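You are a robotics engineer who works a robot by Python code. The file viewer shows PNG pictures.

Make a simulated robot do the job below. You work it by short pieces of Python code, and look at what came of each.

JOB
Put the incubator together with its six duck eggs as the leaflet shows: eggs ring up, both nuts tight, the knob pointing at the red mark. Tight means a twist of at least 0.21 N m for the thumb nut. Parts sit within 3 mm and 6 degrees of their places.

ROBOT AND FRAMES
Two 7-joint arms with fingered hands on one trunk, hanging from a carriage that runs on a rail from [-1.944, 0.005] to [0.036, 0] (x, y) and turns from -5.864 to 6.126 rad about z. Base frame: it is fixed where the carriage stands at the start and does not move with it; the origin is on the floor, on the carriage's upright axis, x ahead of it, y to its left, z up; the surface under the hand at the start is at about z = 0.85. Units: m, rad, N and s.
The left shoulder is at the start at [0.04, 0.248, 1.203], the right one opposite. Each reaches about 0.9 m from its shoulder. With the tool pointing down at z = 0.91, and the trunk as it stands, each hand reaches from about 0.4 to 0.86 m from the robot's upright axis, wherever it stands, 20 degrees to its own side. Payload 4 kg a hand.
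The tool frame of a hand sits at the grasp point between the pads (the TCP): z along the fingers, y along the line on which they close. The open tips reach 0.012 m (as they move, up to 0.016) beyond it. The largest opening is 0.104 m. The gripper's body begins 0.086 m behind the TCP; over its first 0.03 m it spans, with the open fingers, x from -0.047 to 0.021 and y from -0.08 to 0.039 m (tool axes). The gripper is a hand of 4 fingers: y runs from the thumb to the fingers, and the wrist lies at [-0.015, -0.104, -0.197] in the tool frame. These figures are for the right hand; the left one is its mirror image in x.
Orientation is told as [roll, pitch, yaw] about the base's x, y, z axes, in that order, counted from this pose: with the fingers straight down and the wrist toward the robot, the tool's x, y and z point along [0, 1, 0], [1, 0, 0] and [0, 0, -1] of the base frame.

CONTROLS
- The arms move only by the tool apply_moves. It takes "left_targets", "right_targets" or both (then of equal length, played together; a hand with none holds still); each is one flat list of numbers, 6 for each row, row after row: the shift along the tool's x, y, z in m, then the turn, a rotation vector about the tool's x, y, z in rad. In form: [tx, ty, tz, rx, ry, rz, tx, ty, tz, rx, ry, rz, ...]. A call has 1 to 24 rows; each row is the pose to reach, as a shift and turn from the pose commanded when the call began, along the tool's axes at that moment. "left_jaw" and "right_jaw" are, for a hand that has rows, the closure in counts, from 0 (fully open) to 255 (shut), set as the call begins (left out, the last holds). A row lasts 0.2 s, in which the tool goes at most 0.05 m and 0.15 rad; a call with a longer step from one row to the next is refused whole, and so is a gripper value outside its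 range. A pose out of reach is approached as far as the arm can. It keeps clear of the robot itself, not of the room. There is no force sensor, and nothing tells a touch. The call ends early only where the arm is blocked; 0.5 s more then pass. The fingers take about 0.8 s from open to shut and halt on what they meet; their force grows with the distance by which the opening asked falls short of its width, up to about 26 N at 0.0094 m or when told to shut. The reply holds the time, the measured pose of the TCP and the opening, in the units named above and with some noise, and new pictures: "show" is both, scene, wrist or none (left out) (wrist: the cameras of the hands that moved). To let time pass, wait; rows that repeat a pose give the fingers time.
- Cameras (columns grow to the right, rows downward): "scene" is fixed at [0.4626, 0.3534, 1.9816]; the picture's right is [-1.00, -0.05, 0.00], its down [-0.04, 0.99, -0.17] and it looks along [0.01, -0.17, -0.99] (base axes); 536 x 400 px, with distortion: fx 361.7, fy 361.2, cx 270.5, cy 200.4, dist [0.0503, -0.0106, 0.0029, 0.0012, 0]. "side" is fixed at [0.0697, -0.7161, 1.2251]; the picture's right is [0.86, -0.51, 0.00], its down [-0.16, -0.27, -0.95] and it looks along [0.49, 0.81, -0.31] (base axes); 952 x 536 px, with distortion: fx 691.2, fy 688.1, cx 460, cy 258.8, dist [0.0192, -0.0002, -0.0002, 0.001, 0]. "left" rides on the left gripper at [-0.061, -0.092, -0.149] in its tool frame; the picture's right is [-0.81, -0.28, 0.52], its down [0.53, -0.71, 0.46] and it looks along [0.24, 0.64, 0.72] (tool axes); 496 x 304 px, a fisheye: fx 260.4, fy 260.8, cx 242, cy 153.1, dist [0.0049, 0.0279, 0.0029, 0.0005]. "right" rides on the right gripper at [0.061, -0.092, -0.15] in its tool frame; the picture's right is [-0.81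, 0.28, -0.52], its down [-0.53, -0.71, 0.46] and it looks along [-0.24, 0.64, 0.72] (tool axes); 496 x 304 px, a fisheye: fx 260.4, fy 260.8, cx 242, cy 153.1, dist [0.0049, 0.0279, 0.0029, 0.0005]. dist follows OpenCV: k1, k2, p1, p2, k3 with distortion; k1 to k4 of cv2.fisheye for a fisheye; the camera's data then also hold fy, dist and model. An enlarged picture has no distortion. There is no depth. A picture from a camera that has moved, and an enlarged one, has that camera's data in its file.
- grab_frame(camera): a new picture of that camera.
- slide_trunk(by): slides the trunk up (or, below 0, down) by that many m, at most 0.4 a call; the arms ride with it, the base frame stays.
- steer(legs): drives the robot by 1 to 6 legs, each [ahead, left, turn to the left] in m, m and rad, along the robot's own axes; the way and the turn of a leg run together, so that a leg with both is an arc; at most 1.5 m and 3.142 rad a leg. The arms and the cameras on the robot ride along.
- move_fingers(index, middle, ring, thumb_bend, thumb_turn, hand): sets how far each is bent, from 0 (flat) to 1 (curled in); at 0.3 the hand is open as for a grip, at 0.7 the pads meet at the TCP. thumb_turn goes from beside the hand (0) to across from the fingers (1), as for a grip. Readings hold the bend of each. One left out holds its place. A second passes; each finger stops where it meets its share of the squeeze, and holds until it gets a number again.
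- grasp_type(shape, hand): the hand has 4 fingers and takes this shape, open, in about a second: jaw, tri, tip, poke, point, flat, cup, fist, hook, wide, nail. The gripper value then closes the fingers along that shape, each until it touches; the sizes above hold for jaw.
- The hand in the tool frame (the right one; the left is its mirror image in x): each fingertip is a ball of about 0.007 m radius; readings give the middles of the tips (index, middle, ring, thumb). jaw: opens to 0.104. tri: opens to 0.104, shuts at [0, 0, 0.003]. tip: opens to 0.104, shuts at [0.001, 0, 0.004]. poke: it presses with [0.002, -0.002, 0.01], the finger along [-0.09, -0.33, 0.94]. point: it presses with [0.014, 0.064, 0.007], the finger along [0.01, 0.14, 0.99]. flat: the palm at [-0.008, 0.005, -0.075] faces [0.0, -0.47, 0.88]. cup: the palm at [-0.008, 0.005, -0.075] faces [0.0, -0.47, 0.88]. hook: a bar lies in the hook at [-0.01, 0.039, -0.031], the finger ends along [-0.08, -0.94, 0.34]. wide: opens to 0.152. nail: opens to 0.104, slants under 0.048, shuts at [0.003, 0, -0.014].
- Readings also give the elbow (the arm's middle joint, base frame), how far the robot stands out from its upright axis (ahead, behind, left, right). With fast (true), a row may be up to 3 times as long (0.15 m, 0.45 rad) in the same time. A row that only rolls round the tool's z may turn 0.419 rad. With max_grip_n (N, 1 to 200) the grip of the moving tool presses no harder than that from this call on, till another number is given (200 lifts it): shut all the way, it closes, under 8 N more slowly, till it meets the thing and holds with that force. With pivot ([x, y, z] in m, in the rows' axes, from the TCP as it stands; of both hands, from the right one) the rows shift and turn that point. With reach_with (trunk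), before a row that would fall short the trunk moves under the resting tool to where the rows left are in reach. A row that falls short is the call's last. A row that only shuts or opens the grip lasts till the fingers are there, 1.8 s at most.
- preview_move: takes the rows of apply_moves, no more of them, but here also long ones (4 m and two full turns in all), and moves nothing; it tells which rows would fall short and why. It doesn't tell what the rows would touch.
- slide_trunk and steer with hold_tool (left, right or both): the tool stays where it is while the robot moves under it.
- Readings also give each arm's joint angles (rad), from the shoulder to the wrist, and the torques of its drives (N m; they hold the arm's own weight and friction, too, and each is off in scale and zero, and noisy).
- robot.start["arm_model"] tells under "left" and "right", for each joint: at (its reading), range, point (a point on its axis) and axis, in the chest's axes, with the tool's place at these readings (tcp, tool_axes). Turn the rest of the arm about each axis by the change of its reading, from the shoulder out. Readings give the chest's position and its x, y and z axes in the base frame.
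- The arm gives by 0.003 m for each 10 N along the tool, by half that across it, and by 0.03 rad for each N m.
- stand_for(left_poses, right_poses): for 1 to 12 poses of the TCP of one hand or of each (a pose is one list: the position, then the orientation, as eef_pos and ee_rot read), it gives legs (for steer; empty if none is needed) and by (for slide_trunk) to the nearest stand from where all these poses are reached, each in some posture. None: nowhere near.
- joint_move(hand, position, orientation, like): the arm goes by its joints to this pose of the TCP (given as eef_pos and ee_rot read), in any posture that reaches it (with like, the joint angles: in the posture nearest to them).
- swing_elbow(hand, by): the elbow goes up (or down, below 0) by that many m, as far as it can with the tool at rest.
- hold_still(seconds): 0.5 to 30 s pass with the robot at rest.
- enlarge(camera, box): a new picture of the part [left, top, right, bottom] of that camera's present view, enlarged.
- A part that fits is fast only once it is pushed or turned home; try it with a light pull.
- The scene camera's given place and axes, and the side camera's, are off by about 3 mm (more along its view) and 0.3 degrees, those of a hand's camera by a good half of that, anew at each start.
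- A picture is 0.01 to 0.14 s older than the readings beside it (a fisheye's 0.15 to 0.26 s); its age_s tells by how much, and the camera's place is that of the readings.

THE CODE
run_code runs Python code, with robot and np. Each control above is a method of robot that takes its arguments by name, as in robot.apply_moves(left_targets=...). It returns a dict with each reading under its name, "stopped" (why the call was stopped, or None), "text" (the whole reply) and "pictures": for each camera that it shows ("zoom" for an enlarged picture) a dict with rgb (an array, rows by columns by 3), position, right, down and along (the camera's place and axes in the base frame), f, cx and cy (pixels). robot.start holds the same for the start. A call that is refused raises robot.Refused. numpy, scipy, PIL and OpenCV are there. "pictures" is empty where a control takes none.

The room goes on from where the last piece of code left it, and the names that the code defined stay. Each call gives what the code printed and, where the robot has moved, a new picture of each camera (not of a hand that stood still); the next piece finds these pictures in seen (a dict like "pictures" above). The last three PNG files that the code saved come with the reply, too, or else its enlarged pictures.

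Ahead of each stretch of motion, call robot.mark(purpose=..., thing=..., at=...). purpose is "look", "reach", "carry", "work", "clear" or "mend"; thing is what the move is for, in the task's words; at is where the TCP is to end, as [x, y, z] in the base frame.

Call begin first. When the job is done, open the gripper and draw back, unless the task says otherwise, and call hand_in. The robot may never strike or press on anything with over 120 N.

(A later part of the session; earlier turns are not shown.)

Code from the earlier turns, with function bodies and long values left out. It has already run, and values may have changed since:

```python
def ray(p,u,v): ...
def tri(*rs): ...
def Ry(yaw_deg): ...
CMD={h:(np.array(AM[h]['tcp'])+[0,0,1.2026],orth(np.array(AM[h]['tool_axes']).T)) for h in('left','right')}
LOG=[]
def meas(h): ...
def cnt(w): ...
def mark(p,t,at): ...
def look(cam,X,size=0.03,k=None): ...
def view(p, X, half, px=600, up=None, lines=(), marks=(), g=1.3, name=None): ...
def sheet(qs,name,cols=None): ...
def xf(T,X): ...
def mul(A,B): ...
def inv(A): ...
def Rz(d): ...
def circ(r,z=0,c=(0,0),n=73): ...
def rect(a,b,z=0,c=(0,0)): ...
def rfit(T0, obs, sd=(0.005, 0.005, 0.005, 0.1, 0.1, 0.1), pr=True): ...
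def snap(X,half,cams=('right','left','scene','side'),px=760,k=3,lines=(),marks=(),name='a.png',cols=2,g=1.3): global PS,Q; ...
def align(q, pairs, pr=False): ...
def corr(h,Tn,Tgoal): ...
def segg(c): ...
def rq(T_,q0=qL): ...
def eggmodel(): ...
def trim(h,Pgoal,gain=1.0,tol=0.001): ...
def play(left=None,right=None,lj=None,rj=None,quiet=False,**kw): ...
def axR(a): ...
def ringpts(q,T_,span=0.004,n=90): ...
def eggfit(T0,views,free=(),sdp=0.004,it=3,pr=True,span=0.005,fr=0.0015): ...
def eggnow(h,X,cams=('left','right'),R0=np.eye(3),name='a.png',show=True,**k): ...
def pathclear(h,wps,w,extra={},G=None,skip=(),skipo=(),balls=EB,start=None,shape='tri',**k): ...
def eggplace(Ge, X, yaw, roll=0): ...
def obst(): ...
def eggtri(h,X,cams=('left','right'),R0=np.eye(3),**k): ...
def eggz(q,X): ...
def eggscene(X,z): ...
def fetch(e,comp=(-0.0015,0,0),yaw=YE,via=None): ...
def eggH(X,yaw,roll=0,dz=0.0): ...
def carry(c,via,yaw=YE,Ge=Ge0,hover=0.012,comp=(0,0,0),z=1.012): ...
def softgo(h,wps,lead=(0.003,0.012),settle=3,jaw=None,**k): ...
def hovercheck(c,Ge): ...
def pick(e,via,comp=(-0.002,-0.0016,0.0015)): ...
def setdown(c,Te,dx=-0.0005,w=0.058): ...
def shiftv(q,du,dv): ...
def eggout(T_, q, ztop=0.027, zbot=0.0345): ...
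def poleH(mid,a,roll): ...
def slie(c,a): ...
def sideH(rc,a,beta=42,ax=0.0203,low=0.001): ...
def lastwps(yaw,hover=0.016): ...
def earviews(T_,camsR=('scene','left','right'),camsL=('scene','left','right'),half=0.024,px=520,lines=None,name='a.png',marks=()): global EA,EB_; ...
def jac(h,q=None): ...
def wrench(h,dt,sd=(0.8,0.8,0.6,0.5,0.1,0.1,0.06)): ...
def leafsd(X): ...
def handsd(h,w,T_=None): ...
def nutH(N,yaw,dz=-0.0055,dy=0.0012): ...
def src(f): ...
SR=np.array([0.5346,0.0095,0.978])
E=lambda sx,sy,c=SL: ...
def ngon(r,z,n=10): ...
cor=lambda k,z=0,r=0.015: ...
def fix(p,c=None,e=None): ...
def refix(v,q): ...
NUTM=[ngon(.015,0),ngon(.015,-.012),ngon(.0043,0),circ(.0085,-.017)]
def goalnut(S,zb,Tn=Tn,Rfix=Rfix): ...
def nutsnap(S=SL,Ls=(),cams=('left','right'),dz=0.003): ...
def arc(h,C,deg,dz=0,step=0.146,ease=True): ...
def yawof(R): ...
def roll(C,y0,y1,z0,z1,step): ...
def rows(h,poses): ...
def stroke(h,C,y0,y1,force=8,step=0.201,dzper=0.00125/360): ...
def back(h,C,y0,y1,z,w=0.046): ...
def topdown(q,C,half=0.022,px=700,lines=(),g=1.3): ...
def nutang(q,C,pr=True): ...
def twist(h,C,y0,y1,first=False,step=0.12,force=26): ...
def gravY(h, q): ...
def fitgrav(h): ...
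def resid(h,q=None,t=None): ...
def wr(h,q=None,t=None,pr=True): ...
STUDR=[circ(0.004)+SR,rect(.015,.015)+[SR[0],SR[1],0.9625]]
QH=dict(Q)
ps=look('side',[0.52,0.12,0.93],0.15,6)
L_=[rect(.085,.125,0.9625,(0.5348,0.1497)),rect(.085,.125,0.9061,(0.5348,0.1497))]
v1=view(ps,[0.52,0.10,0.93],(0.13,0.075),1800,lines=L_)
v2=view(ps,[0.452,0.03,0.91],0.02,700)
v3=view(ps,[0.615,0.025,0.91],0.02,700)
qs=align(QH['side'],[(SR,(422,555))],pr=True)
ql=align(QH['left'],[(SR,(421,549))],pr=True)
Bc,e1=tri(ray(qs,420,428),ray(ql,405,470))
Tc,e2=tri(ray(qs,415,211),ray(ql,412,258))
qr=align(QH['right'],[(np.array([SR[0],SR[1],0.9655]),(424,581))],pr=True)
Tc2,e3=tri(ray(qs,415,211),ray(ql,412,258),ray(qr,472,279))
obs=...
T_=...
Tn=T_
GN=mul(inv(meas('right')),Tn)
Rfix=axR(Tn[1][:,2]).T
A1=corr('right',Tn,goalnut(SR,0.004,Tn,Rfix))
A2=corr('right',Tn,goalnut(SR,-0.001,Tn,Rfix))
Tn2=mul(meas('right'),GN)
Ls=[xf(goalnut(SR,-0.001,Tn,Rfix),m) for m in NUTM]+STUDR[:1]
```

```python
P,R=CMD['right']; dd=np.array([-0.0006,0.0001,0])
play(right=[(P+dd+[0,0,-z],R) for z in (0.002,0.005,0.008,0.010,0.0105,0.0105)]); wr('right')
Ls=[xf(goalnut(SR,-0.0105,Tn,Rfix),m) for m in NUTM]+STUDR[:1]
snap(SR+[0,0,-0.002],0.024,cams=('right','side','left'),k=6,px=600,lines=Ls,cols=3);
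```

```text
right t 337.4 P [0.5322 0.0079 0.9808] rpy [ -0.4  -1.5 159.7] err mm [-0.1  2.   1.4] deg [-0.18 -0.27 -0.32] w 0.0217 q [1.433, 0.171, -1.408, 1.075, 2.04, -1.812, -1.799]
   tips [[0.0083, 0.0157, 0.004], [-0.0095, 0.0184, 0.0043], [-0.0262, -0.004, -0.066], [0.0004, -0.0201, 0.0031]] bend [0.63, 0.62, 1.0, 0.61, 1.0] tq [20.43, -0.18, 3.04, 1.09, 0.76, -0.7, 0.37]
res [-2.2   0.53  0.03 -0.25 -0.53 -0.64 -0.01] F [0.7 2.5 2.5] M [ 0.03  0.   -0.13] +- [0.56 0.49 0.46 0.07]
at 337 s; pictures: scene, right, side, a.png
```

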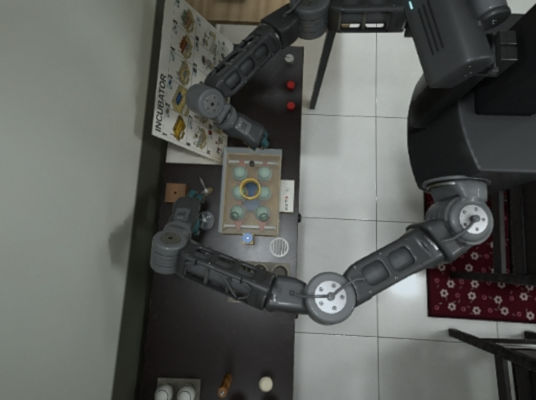

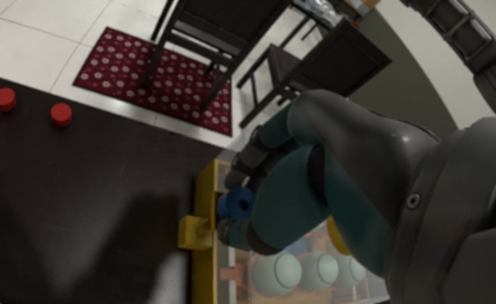

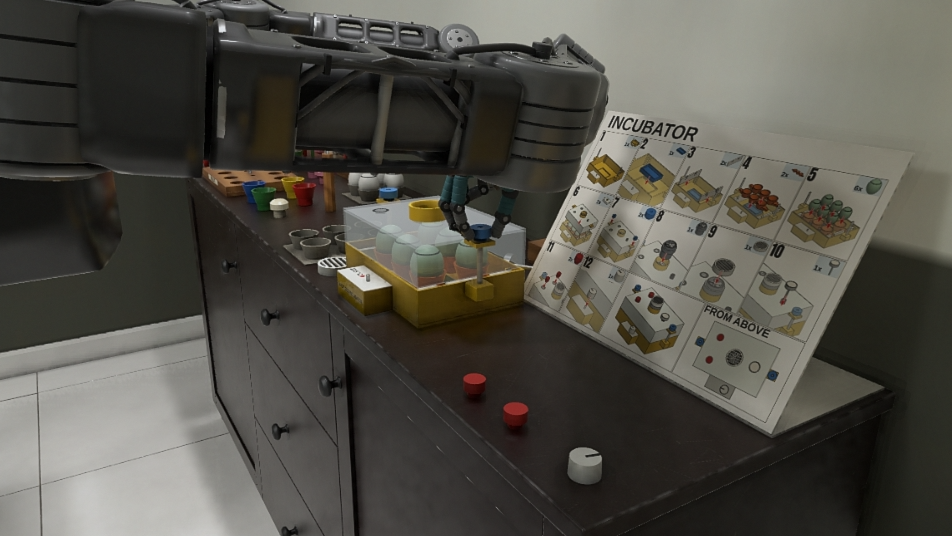

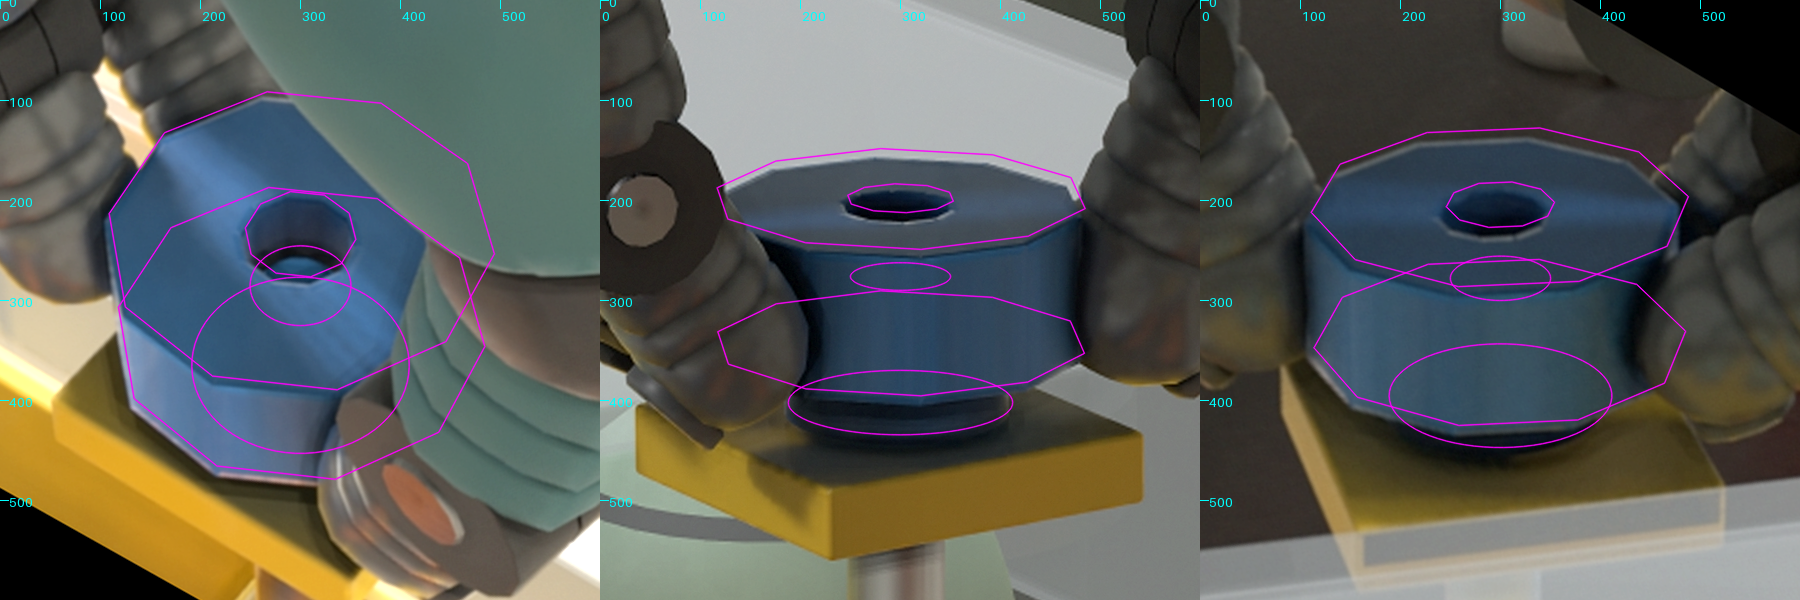

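```python
P,R=CMD['right']
Cc=SR+[-0.0003,-0.001,0]*np.array(0)   # the stud's axis
ok=None
for deg in (252,240,228,216):
    pa=arc('right',SR+np.array([0.0,-0.0008,0]),-deg,-0.0012,step=np.radians(deg)/22.5)
    t=robot.preview_move(right_targets=rows('right',pa))['text'].split('\n')[0]; print(deg,len(pa),t)
    if 'every row' in t and ok is None: ok=deg
print(np.round((P-SR)*1000,1))
```

```text
252 24 every row is in reach
240 24 every row is in reach
228 24 every row is in reach
216 24 every row is in reach
[-2.3 -3.6  1.4]
at 337 s; pictures: scene, side
```

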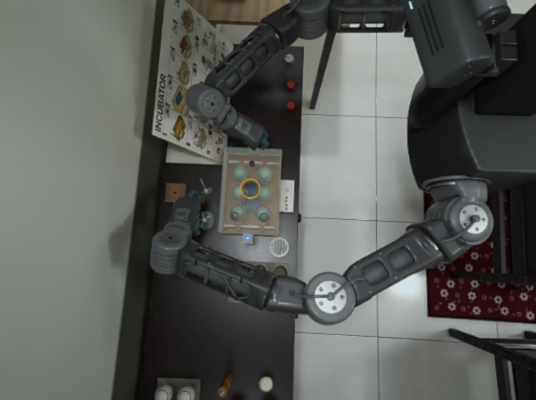

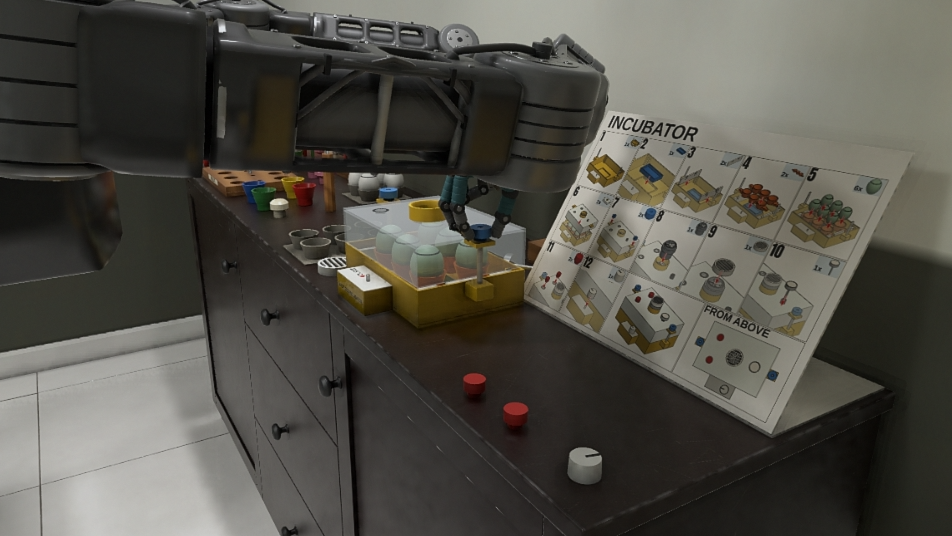

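```python
P,R=CMD['right']; Pn=np.array([SR[0]-0.0016,SR[1]-0.0018,P[2]]); off=P-Pn
CMDs=CMD['right']; CMD['right']=(Pn,R); pa=arc('right',SR,-252,-0.0010,step=np.radians(252)/22.5); CMD['right']=CMDs
pa=[(p_+off*max(0,1-(i+1)/4),r_) for i,(p_,r_) in enumerate(pa)]
mark('work','thumb nut',pa[-1][0])
try: play(right=pa); TURN2=252
except robot.Refused as e: print('refused',e)
wr('right')
def rsnap(T):
    Ls=[xf((np.array([SR[0],SR[1],SR[2]+0.017-0.0108-T/360*.00125]),Rz(-T)@Rfix@Tn[1]),m) for m in NUTM]+STUDR[1:]
    return snap(SR+[0,0,-0.004],0.026,cams=('right','side','left'),k=6,px=600,lines=Ls,cols=3)
rsnap(252);
```

```text
right t 342.7 P [0.5355 0.0084 0.9792] rpy [ -0.5  -1.9 -92.3] err mm [-1.3 -0.1  0.8] deg [-0.08  0.05 -0.31] w 0.0228 q [1.721, -0.061, -1.845, 1.239, 1.627, -2.012, 2.841]
   tips [[0.0089, 0.0159, 0.0036], [-0.0099, 0.0181, 0.0025], [-0.0262, -0.004, -0.066], [0.0012, -0.0186, 0.0033]] bend [0.64, 0.62, 1.0, 0.61, 1.0] tq [19.94, 0.56, 3.54, -3.65, 0.07, -0.46, 0.33]
res [-0.97 -0.86  1.94  0.41 -0.05  0.13 -0.05] F [ 0.4 -2.  -0.7] M [ 0.06  0.07 -0.09] +- [0.49 0.56 0.51 0.08]
at 343 s; pictures: scene, right, side, a.png
```

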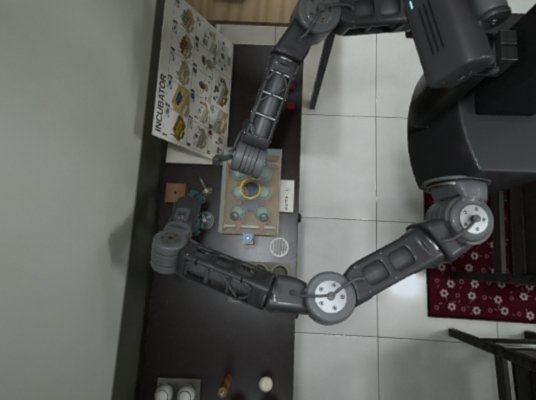

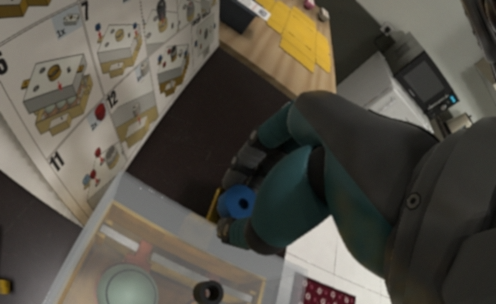

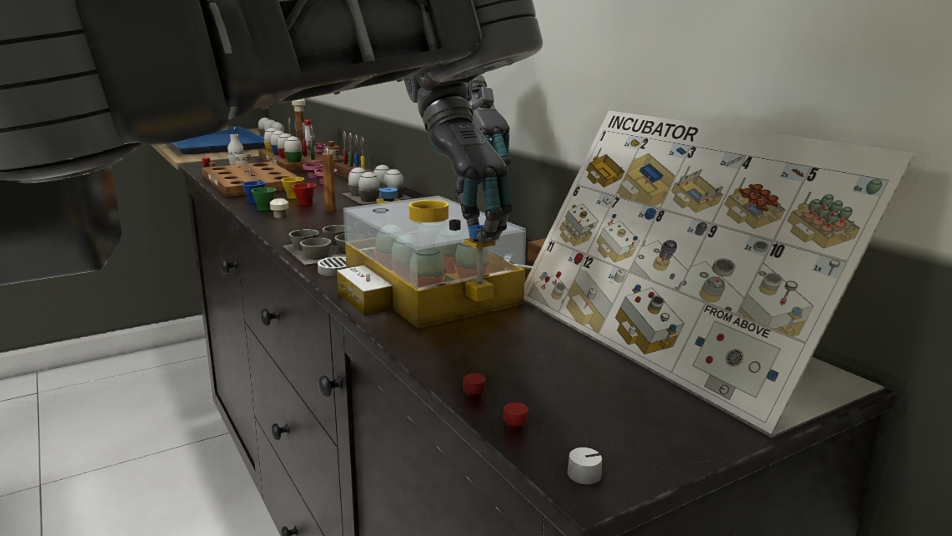

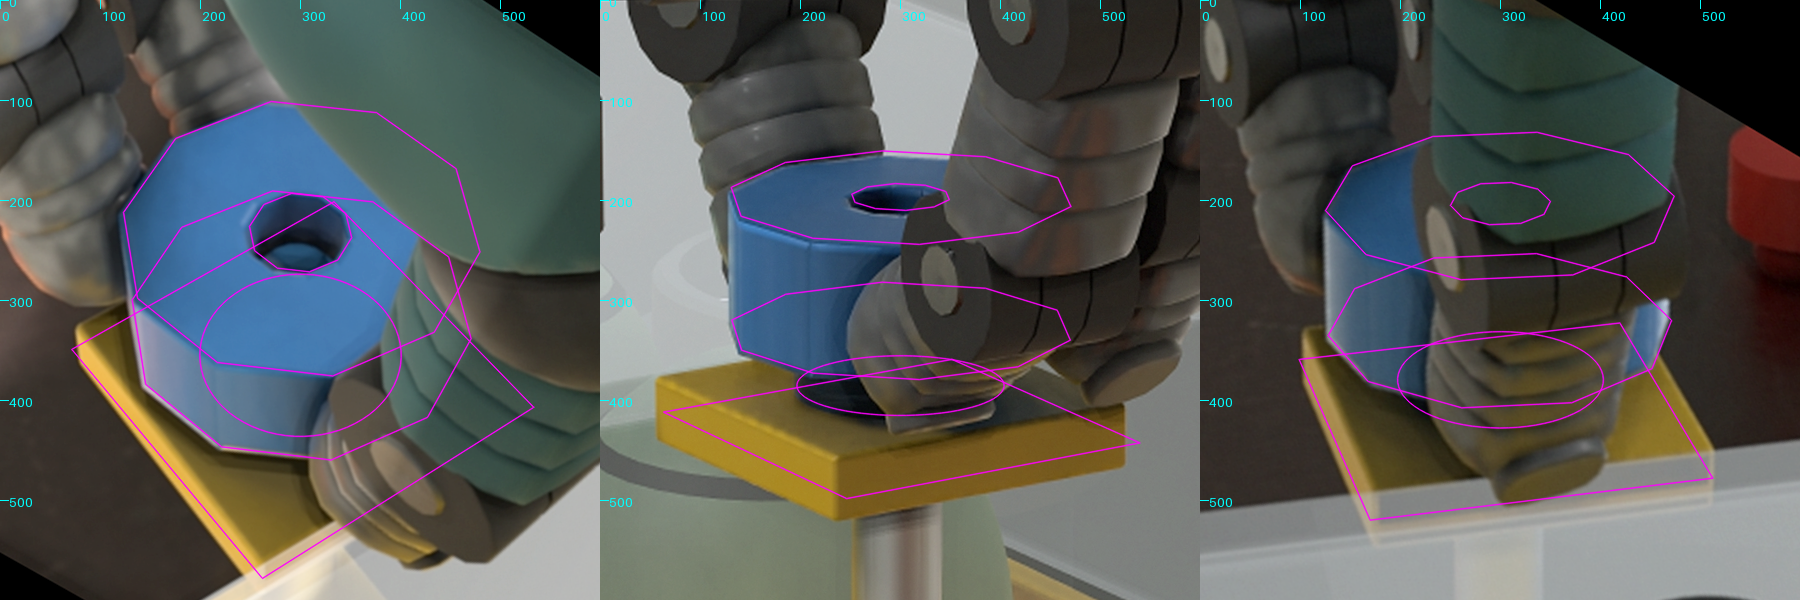

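```python
mark('work','thumb nut',[SR[0],SR[1],0.980])
p=[CMD['right'],(np.array([SR[0],SR[1],0.9805]),Ry(-90))]+roll(SR,-90,156,0.9805,0.9818,0.29)
play(right=p,rj=cnt(0.046),quiet=True)
stroke('right',SR,156,-76,step=0.186); TURN2+=232; wr('right')
back('right',SR,-76,156,0.9810); stroke('right',SR,156,-76,step=0.186); TURN2+=232; wr('right')
rsnap(TURN2);
```

```text
right t 354.0 P [0.5336 0.0104 0.9812] rpy [  0.1   0.1 -76.1] err mm [-1.   0.9  0.2] deg [ 0.08 -0.1  -0.15] w 0.0247 q [1.791, -0.002, -1.892, 1.422, 1.559, -1.876, 2.676]
   tips [[0.009, 0.0182, 0.0032], [-0.0088, 0.0193, 0.0026], [-0.025, -0.004, -0.0644], [0.0012, -0.0191, 0.0033]] bend [0.62, 0.61, 1.0, 0.61, 1.0] tq [18.59, 1.33, 3.84, -3.14, 0.03, -0.29, 0.41]
res [-2.3  -0.73  2.27  1.75  0.07  0.2   0.04] F [ 2.1 -2.3  0.6] M [ 0.08  0.25 -0.09] +- [0.48 0.55 0.52 0.07]
right t 364.7 P [0.5344 0.0077 0.9819] rpy [  0.3  -0.6 -76.5] err mm [-0.2 -1.8  1.7] deg [-0.54 -0.43 -0.49] w 0.0206 q [1.796, -0.003, -1.895, 1.421, 1.56, -1.881, 2.681]
   tips [[0.0087, 0.0149, 0.004], [-0.0097, 0.017, 0.0045], [-0.0254, -0.0048, -0.066], [0.0015, -0.0208, 0.0035]] bend [0.63, 0.62, 1.0, 0.6, 1.0] tq [19.19, -0.22, 4.39, -3.92, 0.17, -0.14, 0.37]
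res [-1.78 -2.32  2.84  1.02  0.22  0.36 -0.  ] F [ 2.1 -4.2 -0.6] M [ 0.13  0.14 -0.01] +- [0.48 0.55 0.52 0.08]
at 365 s; pictures: scene, right, side, a.png
```

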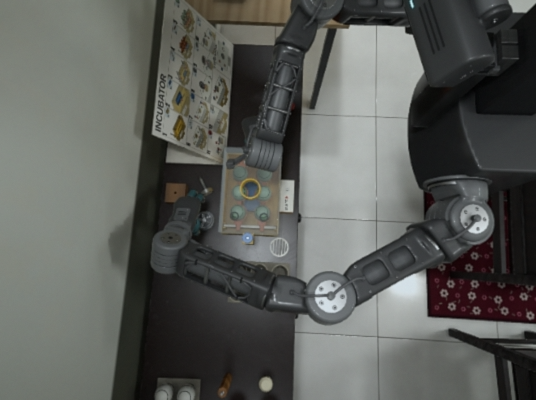

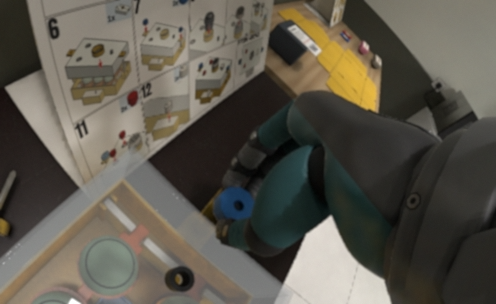

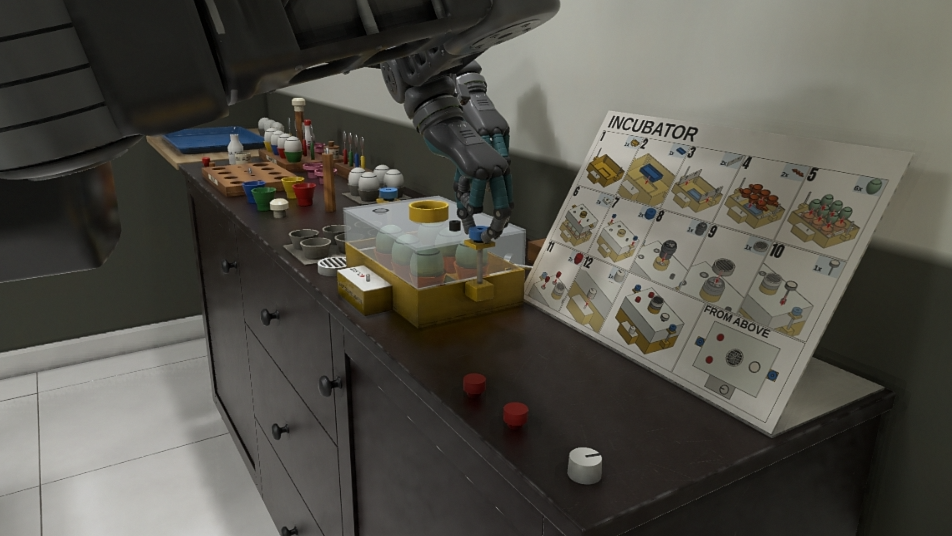

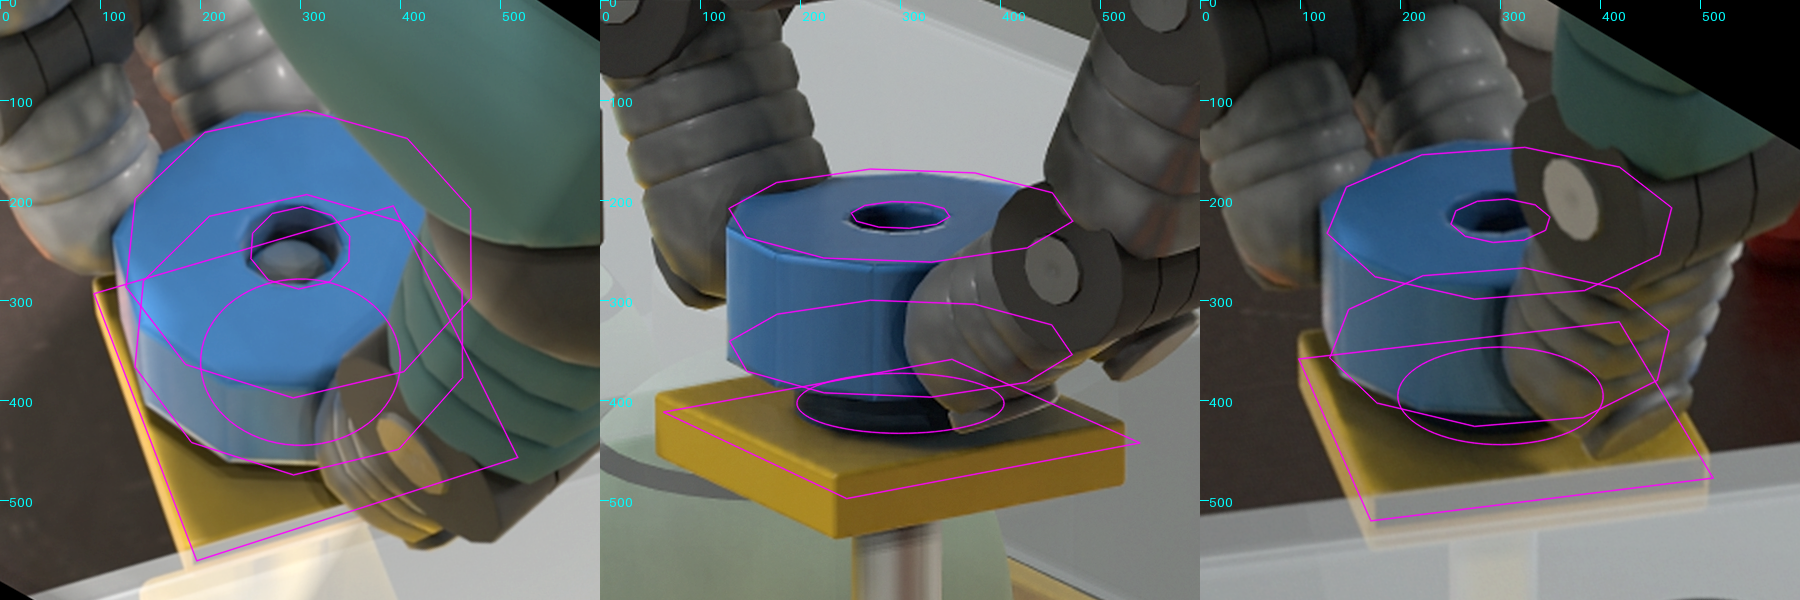

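```python
back('right',SR,-76,156,0.9798); stroke('right',SR,156,-76,step=0.186,force=10); TURN2+=232; wr('right')
back('right',SR,-76,156,0.9790); stroke('right',SR,156,-76,step=0.186,force=10); TURN2+=232; wr('right')
rsnap(TURN2);
```

```text
right t 375.5 P [0.5322 0.0079 0.979 ] rpy [  0.3  -0.4 -76.1] err mm [-2.4 -1.6  0. ] deg [-0.31 -0.43 -0.09] w 0.0215 q [1.766, 0.003, -1.883, 1.429, 1.529, -1.885, 2.688]
   tips [[0.0081, 0.0167, 0.0023], [-0.0089, 0.0154, 0.0039], [-0.0254, -0.0042, -0.0661], [-0.0007, -0.0197, 0.0031]] bend [0.62, 0.64, 1.0, 0.62, 1.0] tq [19.5, 0.69, 4.32, -4.36, -0.31, -0.17, 0.57]
res [-1.22 -1.07  2.73  0.23 -0.27  0.33  0.2 ] F [-0.2 -3.6 -0.9] M [0.1  0.14 0.13] +- [0.48 0.55 0.52 0.08]
right t 386.7 P [0.5325 0.0077 0.9784] rpy [ -0.1   0.  -76.1] err mm [-2.1 -1.8  0.2] deg [-0.01  0.06 -0.15] w 0.022 q [1.782, -0.002, -1.901, 1.424, 1.559, -1.866, 2.683]
   tips [[0.0089, 0.018, 0.0045], [-0.0089, 0.0159, 0.0035], [-0.0254, -0.0044, -0.0654], [-0.0013, -0.0184, 0.002]] bend [0.62, 0.63, 1.0, 0.61, 1.0] tq [19.55, 0.56, 3.71, -4.47, -0.55, 0.77, 0.5]
res [-1.29 -1.43  2.15  0.39 -0.52  1.26  0.13] F [-2.3 -5.6  1.8] M [ 0.06  0.16 -0.06] +- [0.48 0.55 0.52 0.07]
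at 387 s; pictures: scene, right, side, a.png
```

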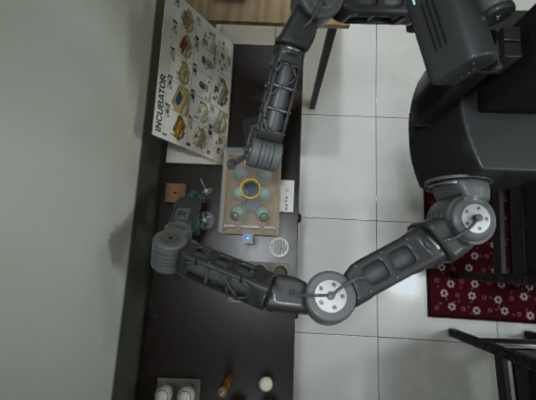

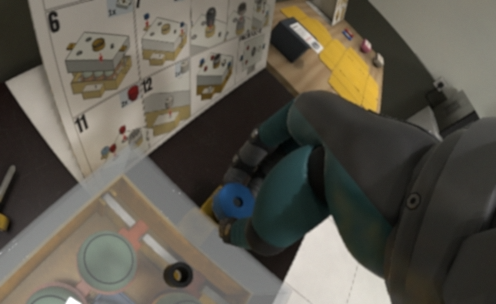

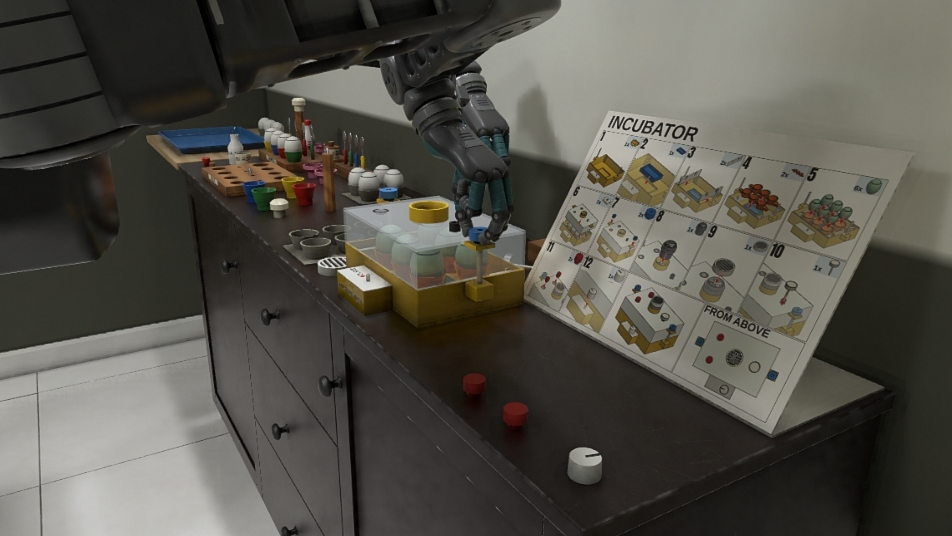

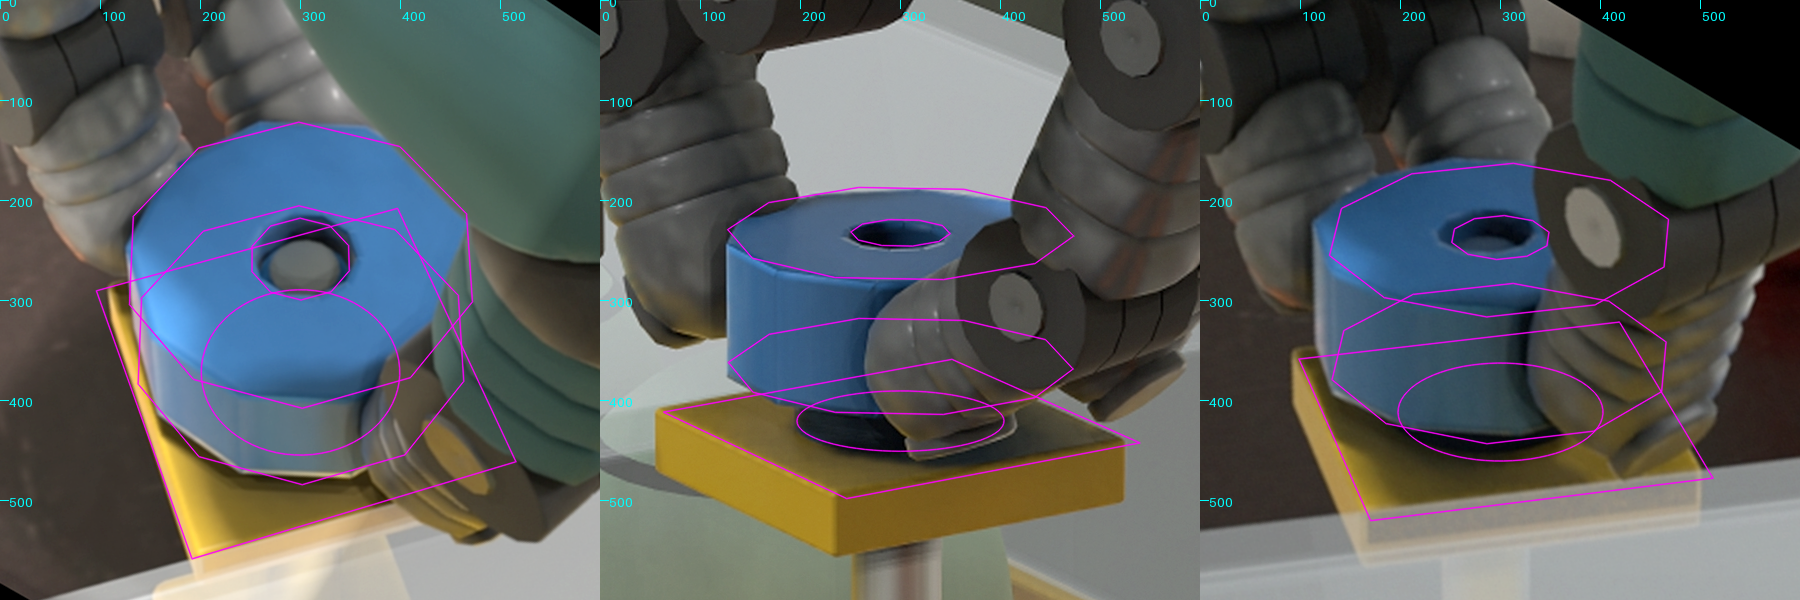

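```python
SR2=SR+[-0.0007,-0.0007,0]
back('right',SR2,-76,156,0.9782); stroke('right',SR2,156,-76,step=0.186,force=10); TURN2+=232; wr('right')
QA=dict(rsnap(TURN2))
NTR=np.array([SR[0],SR[1],0.9795])
c0,K0=nutang(QA['side'],NTR); c1,K1=nutang(QA['right'],NTR)
ps=look('side',[0.52,0.12,0.93],0.15,6)
v2=view(ps,[0.452,0.03,0.91],0.02,700); v3=view(ps,[0.615,0.025,0.91],0.02,700); sheet([v2,v3,K0,K1],'b.png',2)
```

```text
right t 397.5 P [0.5326 0.0078 0.9772] rpy [  0.4  -0.1 -76. ] err mm [-1.3 -1.  -0.2] deg [ 0.04 -0.4  -0.03] w 0.0191 q [1.763, 0.005, -1.881, 1.429, 1.529, -1.88, 2.686]
   tips [[0.0098, 0.017, 0.0054], [-0.0093, 0.0165, 0.0039], [-0.0252, -0.0047, -0.0654], [-0.0001, -0.0197, 0.0031]] bend [0.62, 0.64, 1.0, 0.62, 1.0] tq [18.77, 1.12, 4.41, -4.1, -0.41, 0.3, 0.53]
res [-1.91 -0.62  2.81  0.45 -0.37  0.79  0.16] F [-1.1 -4.4  0.8] M [0.05 0.14 0.04] +- [0.48 0.55 0.52 0.07]
nut centre off mm [-1.2 -1.1] corner az 6.3 scale 1.001
nut centre off mm [-0.3  0.4] corner az 8.2 scale 1.006
at 397 s; pictures: scene, side, a.png, b.png
```

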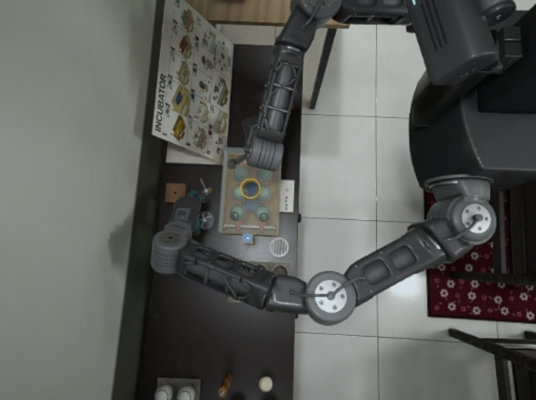

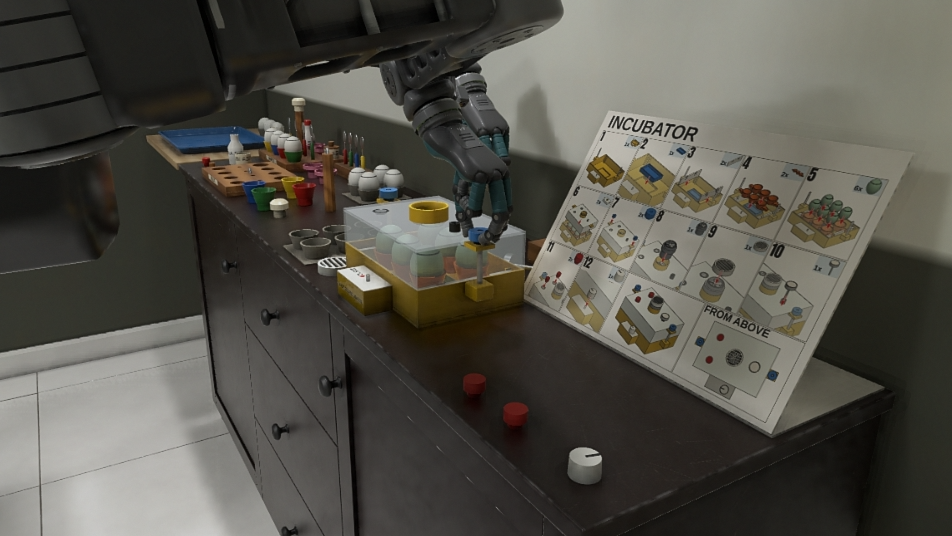

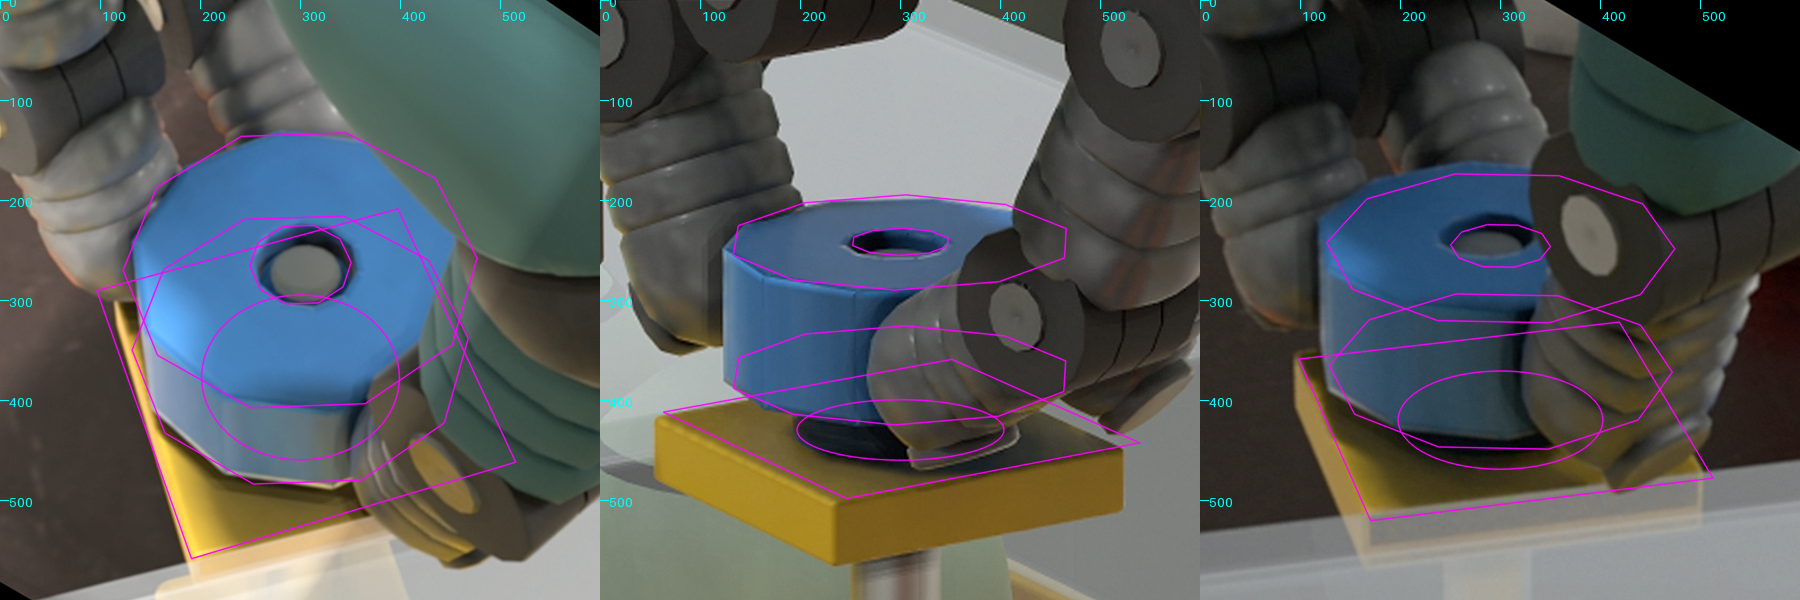

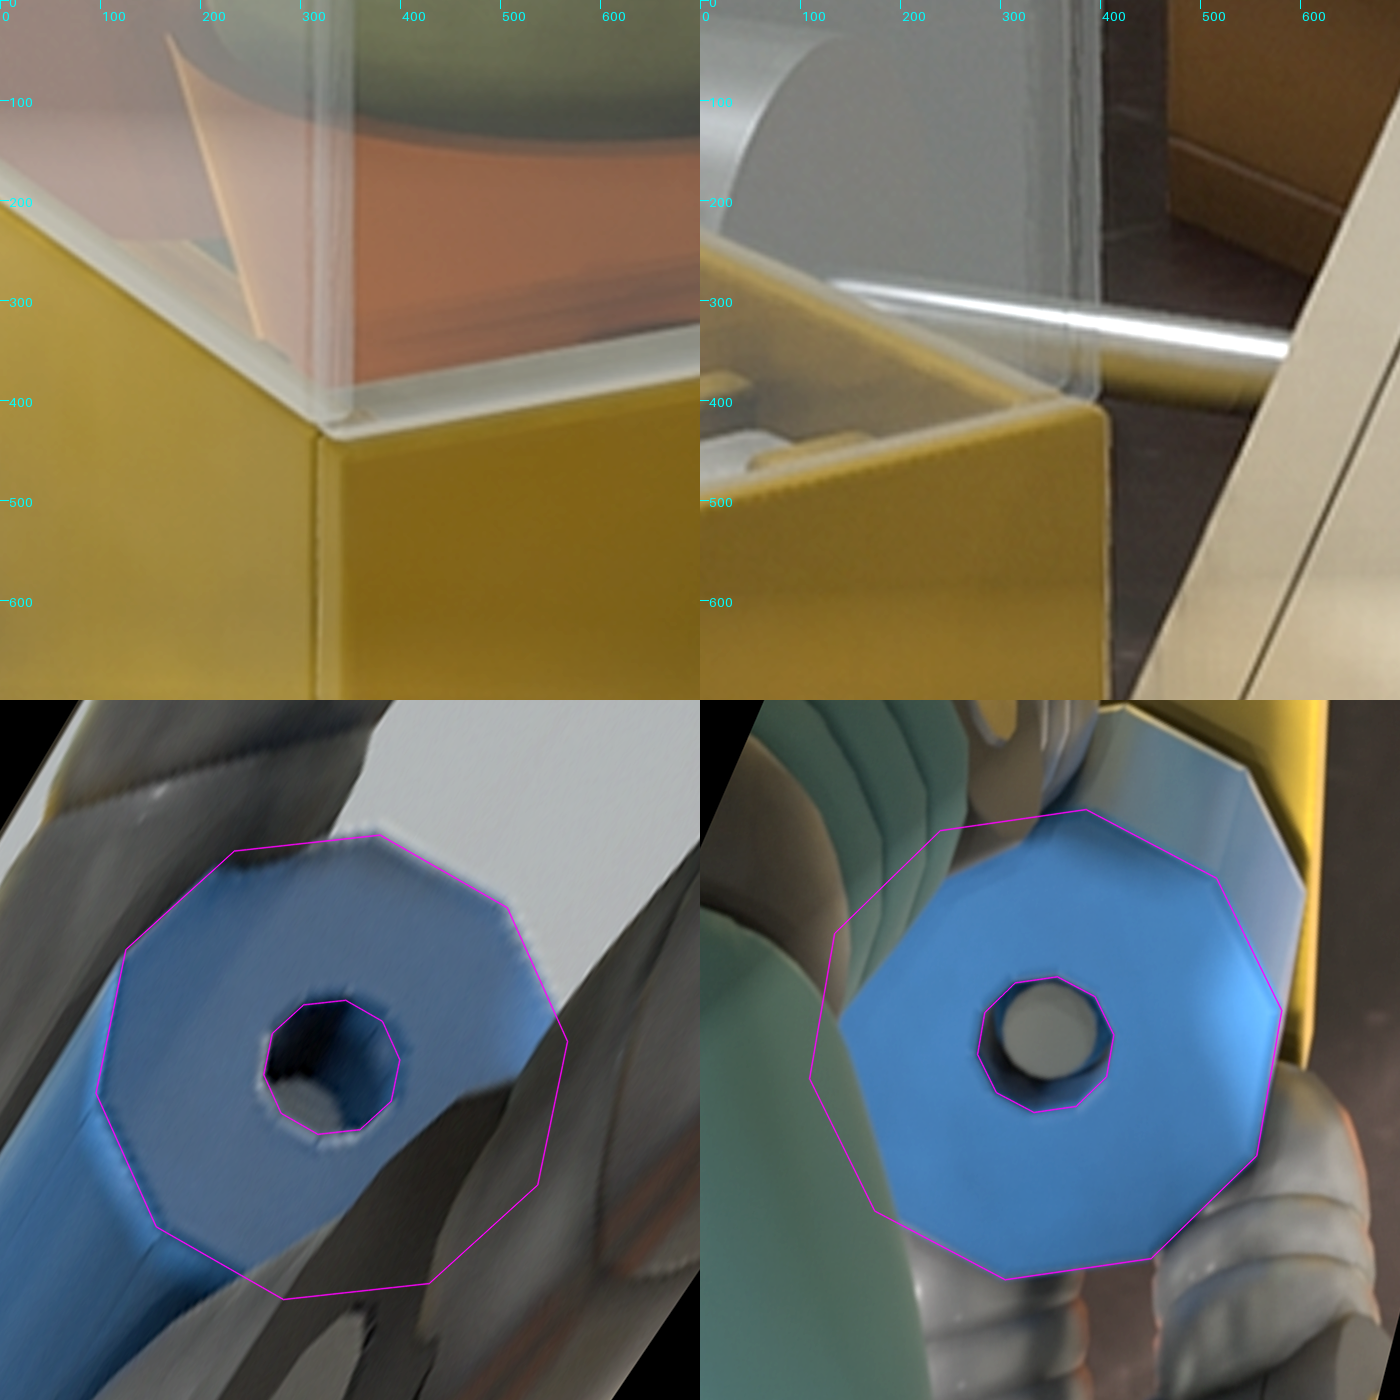

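```python
back('right',SR2,-76,134,0.9775)
twist('right',SR2,134,54,True,step=0.14)
fitgrav('right')
for l in LOG[-12:]:
    print(round(l['time']),round(np.degrees(l['right_ee_rot'][2]),1),l['right_width'],end=' '); wr('right',l['right_joint angles'],l['right_joint torques'])
QA=dict(rsnap(TURN2+80))
c2,K2=nutang(QA['right'],NTR); c3,K3=nutang(QA['left'],NTR); print('free',(6.3-80)%36)
sheet([K2,K3],'b.png',2)
```

```text
right t 405.9 P [0.5323 0.0095 0.977 ] rpy [-0.2 -0.1 54.1] err mm [-1.6  0.7 -0.3] deg [-0.04 -0.25  0.14] w 0.0182 q [1.857, 0.555, -1.988, 1.897, 1.4, -0.654, 0.52]
   tips [[0.0101, 0.0144, 0.004], [-0.0088, 0.0155, 0.0039], [-0.0251, -0.0036, -0.0661], [-0.0011, -0.0192, 0.0019]] bend [0.64, 0.63, 1.0, 0.62, 1.0] tq [18.67, 1.34, 4.54, -2.96, 0.18, 0.16, 0.36]
right 75 sd [0.46 0.38 0.23 0.31 0.08 0.11 0.06]
348 155.9 0.0469 res [ 0.67  0.01 -0.14  0.13 -0.02 -0.01 -0.02] F [-0.1  0.1 -0.2] M [ 0.02  0.02 -0.04] +- [0.59 0.51 0.54 0.08]
354 -76.1 0.0247 res [-0.68  0.4  -0.17  1.18  0.26 -0.02  0.04] F [1.4 0.5 0.9] M [-0.04  0.07  0.03] +- [0.52 0.55 0.59 0.08]
359 155.8 0.0467 res [ 0.35  0.4   0.35 -0.02 -0.1   0.07  0.02] F [-0.7  0.1 -0.7] M [0.   0.02 0.03] +- [0.59 0.51 0.54 0.08]
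365 -76.5 0.0206 res [-0.11 -1.18  0.4   0.46  0.41  0.14 -0.  ] F [ 1.7 -1.4 -0. ] M [0.02 0.01 0.08] +- [0.52 0.55 0.59 0.08]
369 156.1 0.0472 res [ 0.49 -0.43 -0.05  0.11 -0.05 -0.1   0.01] F [ 0.1  0.  -0.3] M [ 0.07  0.03 -0.06] +- [0.59 0.51 0.54 0.08]
376 -76.1 0.0215 res [ 0.31 -0.07  0.25 -0.34 -0.07  0.11  0.2 ] F [-0.6 -0.9 -0.3] M [0.01 0.01 0.21] +- [0.52 0.55 0.59 0.08]
380 155.8 0.0465 res [-0.83 -0.15 -0.4  -0.11  0.06 -0.1  -0.04] F [0.6 0.1 1. ] M [-0.04 -0.04 -0.04] +- [0.58 0.51 0.54 0.08]
387 -76.1 0.022 res [ 0.29 -0.36 -0.3  -0.2  -0.32  1.04  0.12] F [-2.9 -2.6  3. ] M [-0.03  0.01  0.04] +- [0.52 0.54 0.59 0.08]
391 155.8 0.0461 res [-0.38  0.42 -0.    0.38  0.08 -0.12 -0.07] F [0.5 0.4 0. ] M [-0.06 -0.01 -0.07] +- [0.58 0.51 0.54 0.08]
398 -76.0 0.0191 res [-0.42  0.38  0.33 -0.11 -0.18  0.57  0.16] F [-1.6 -1.7  1.2] M [-0.05 -0.01  0.13] +- [0.52 0.55 0.59 0.08]
402 134.0 0.0465 res [-0.49 -0.33 -0.05 -0.26  0.05 -0.09 -0.08] F [ 0.  -0.1  0.3] M [-0.02 -0.04 -0.11] +- [0.56 0.53 0.52 0.08]
406 54.1 0.0182 res [-0.31  0.07 -0.12  0.12  0.08 -0.85 -0.02] F [ 2.   3.  -1.5] M [0.14 0.02 0.1 ] +- [0.64 0.73 0.7  0.09]
nut centre off mm [-0.5 -1.9] corner az 16.9 scale 0.999
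nut centre off mm [-0.3 -0.7] corner az 13.9 scale 1.006
free 34.3
at 406 s; pictures: scene, right, side, a.png, b.png
```

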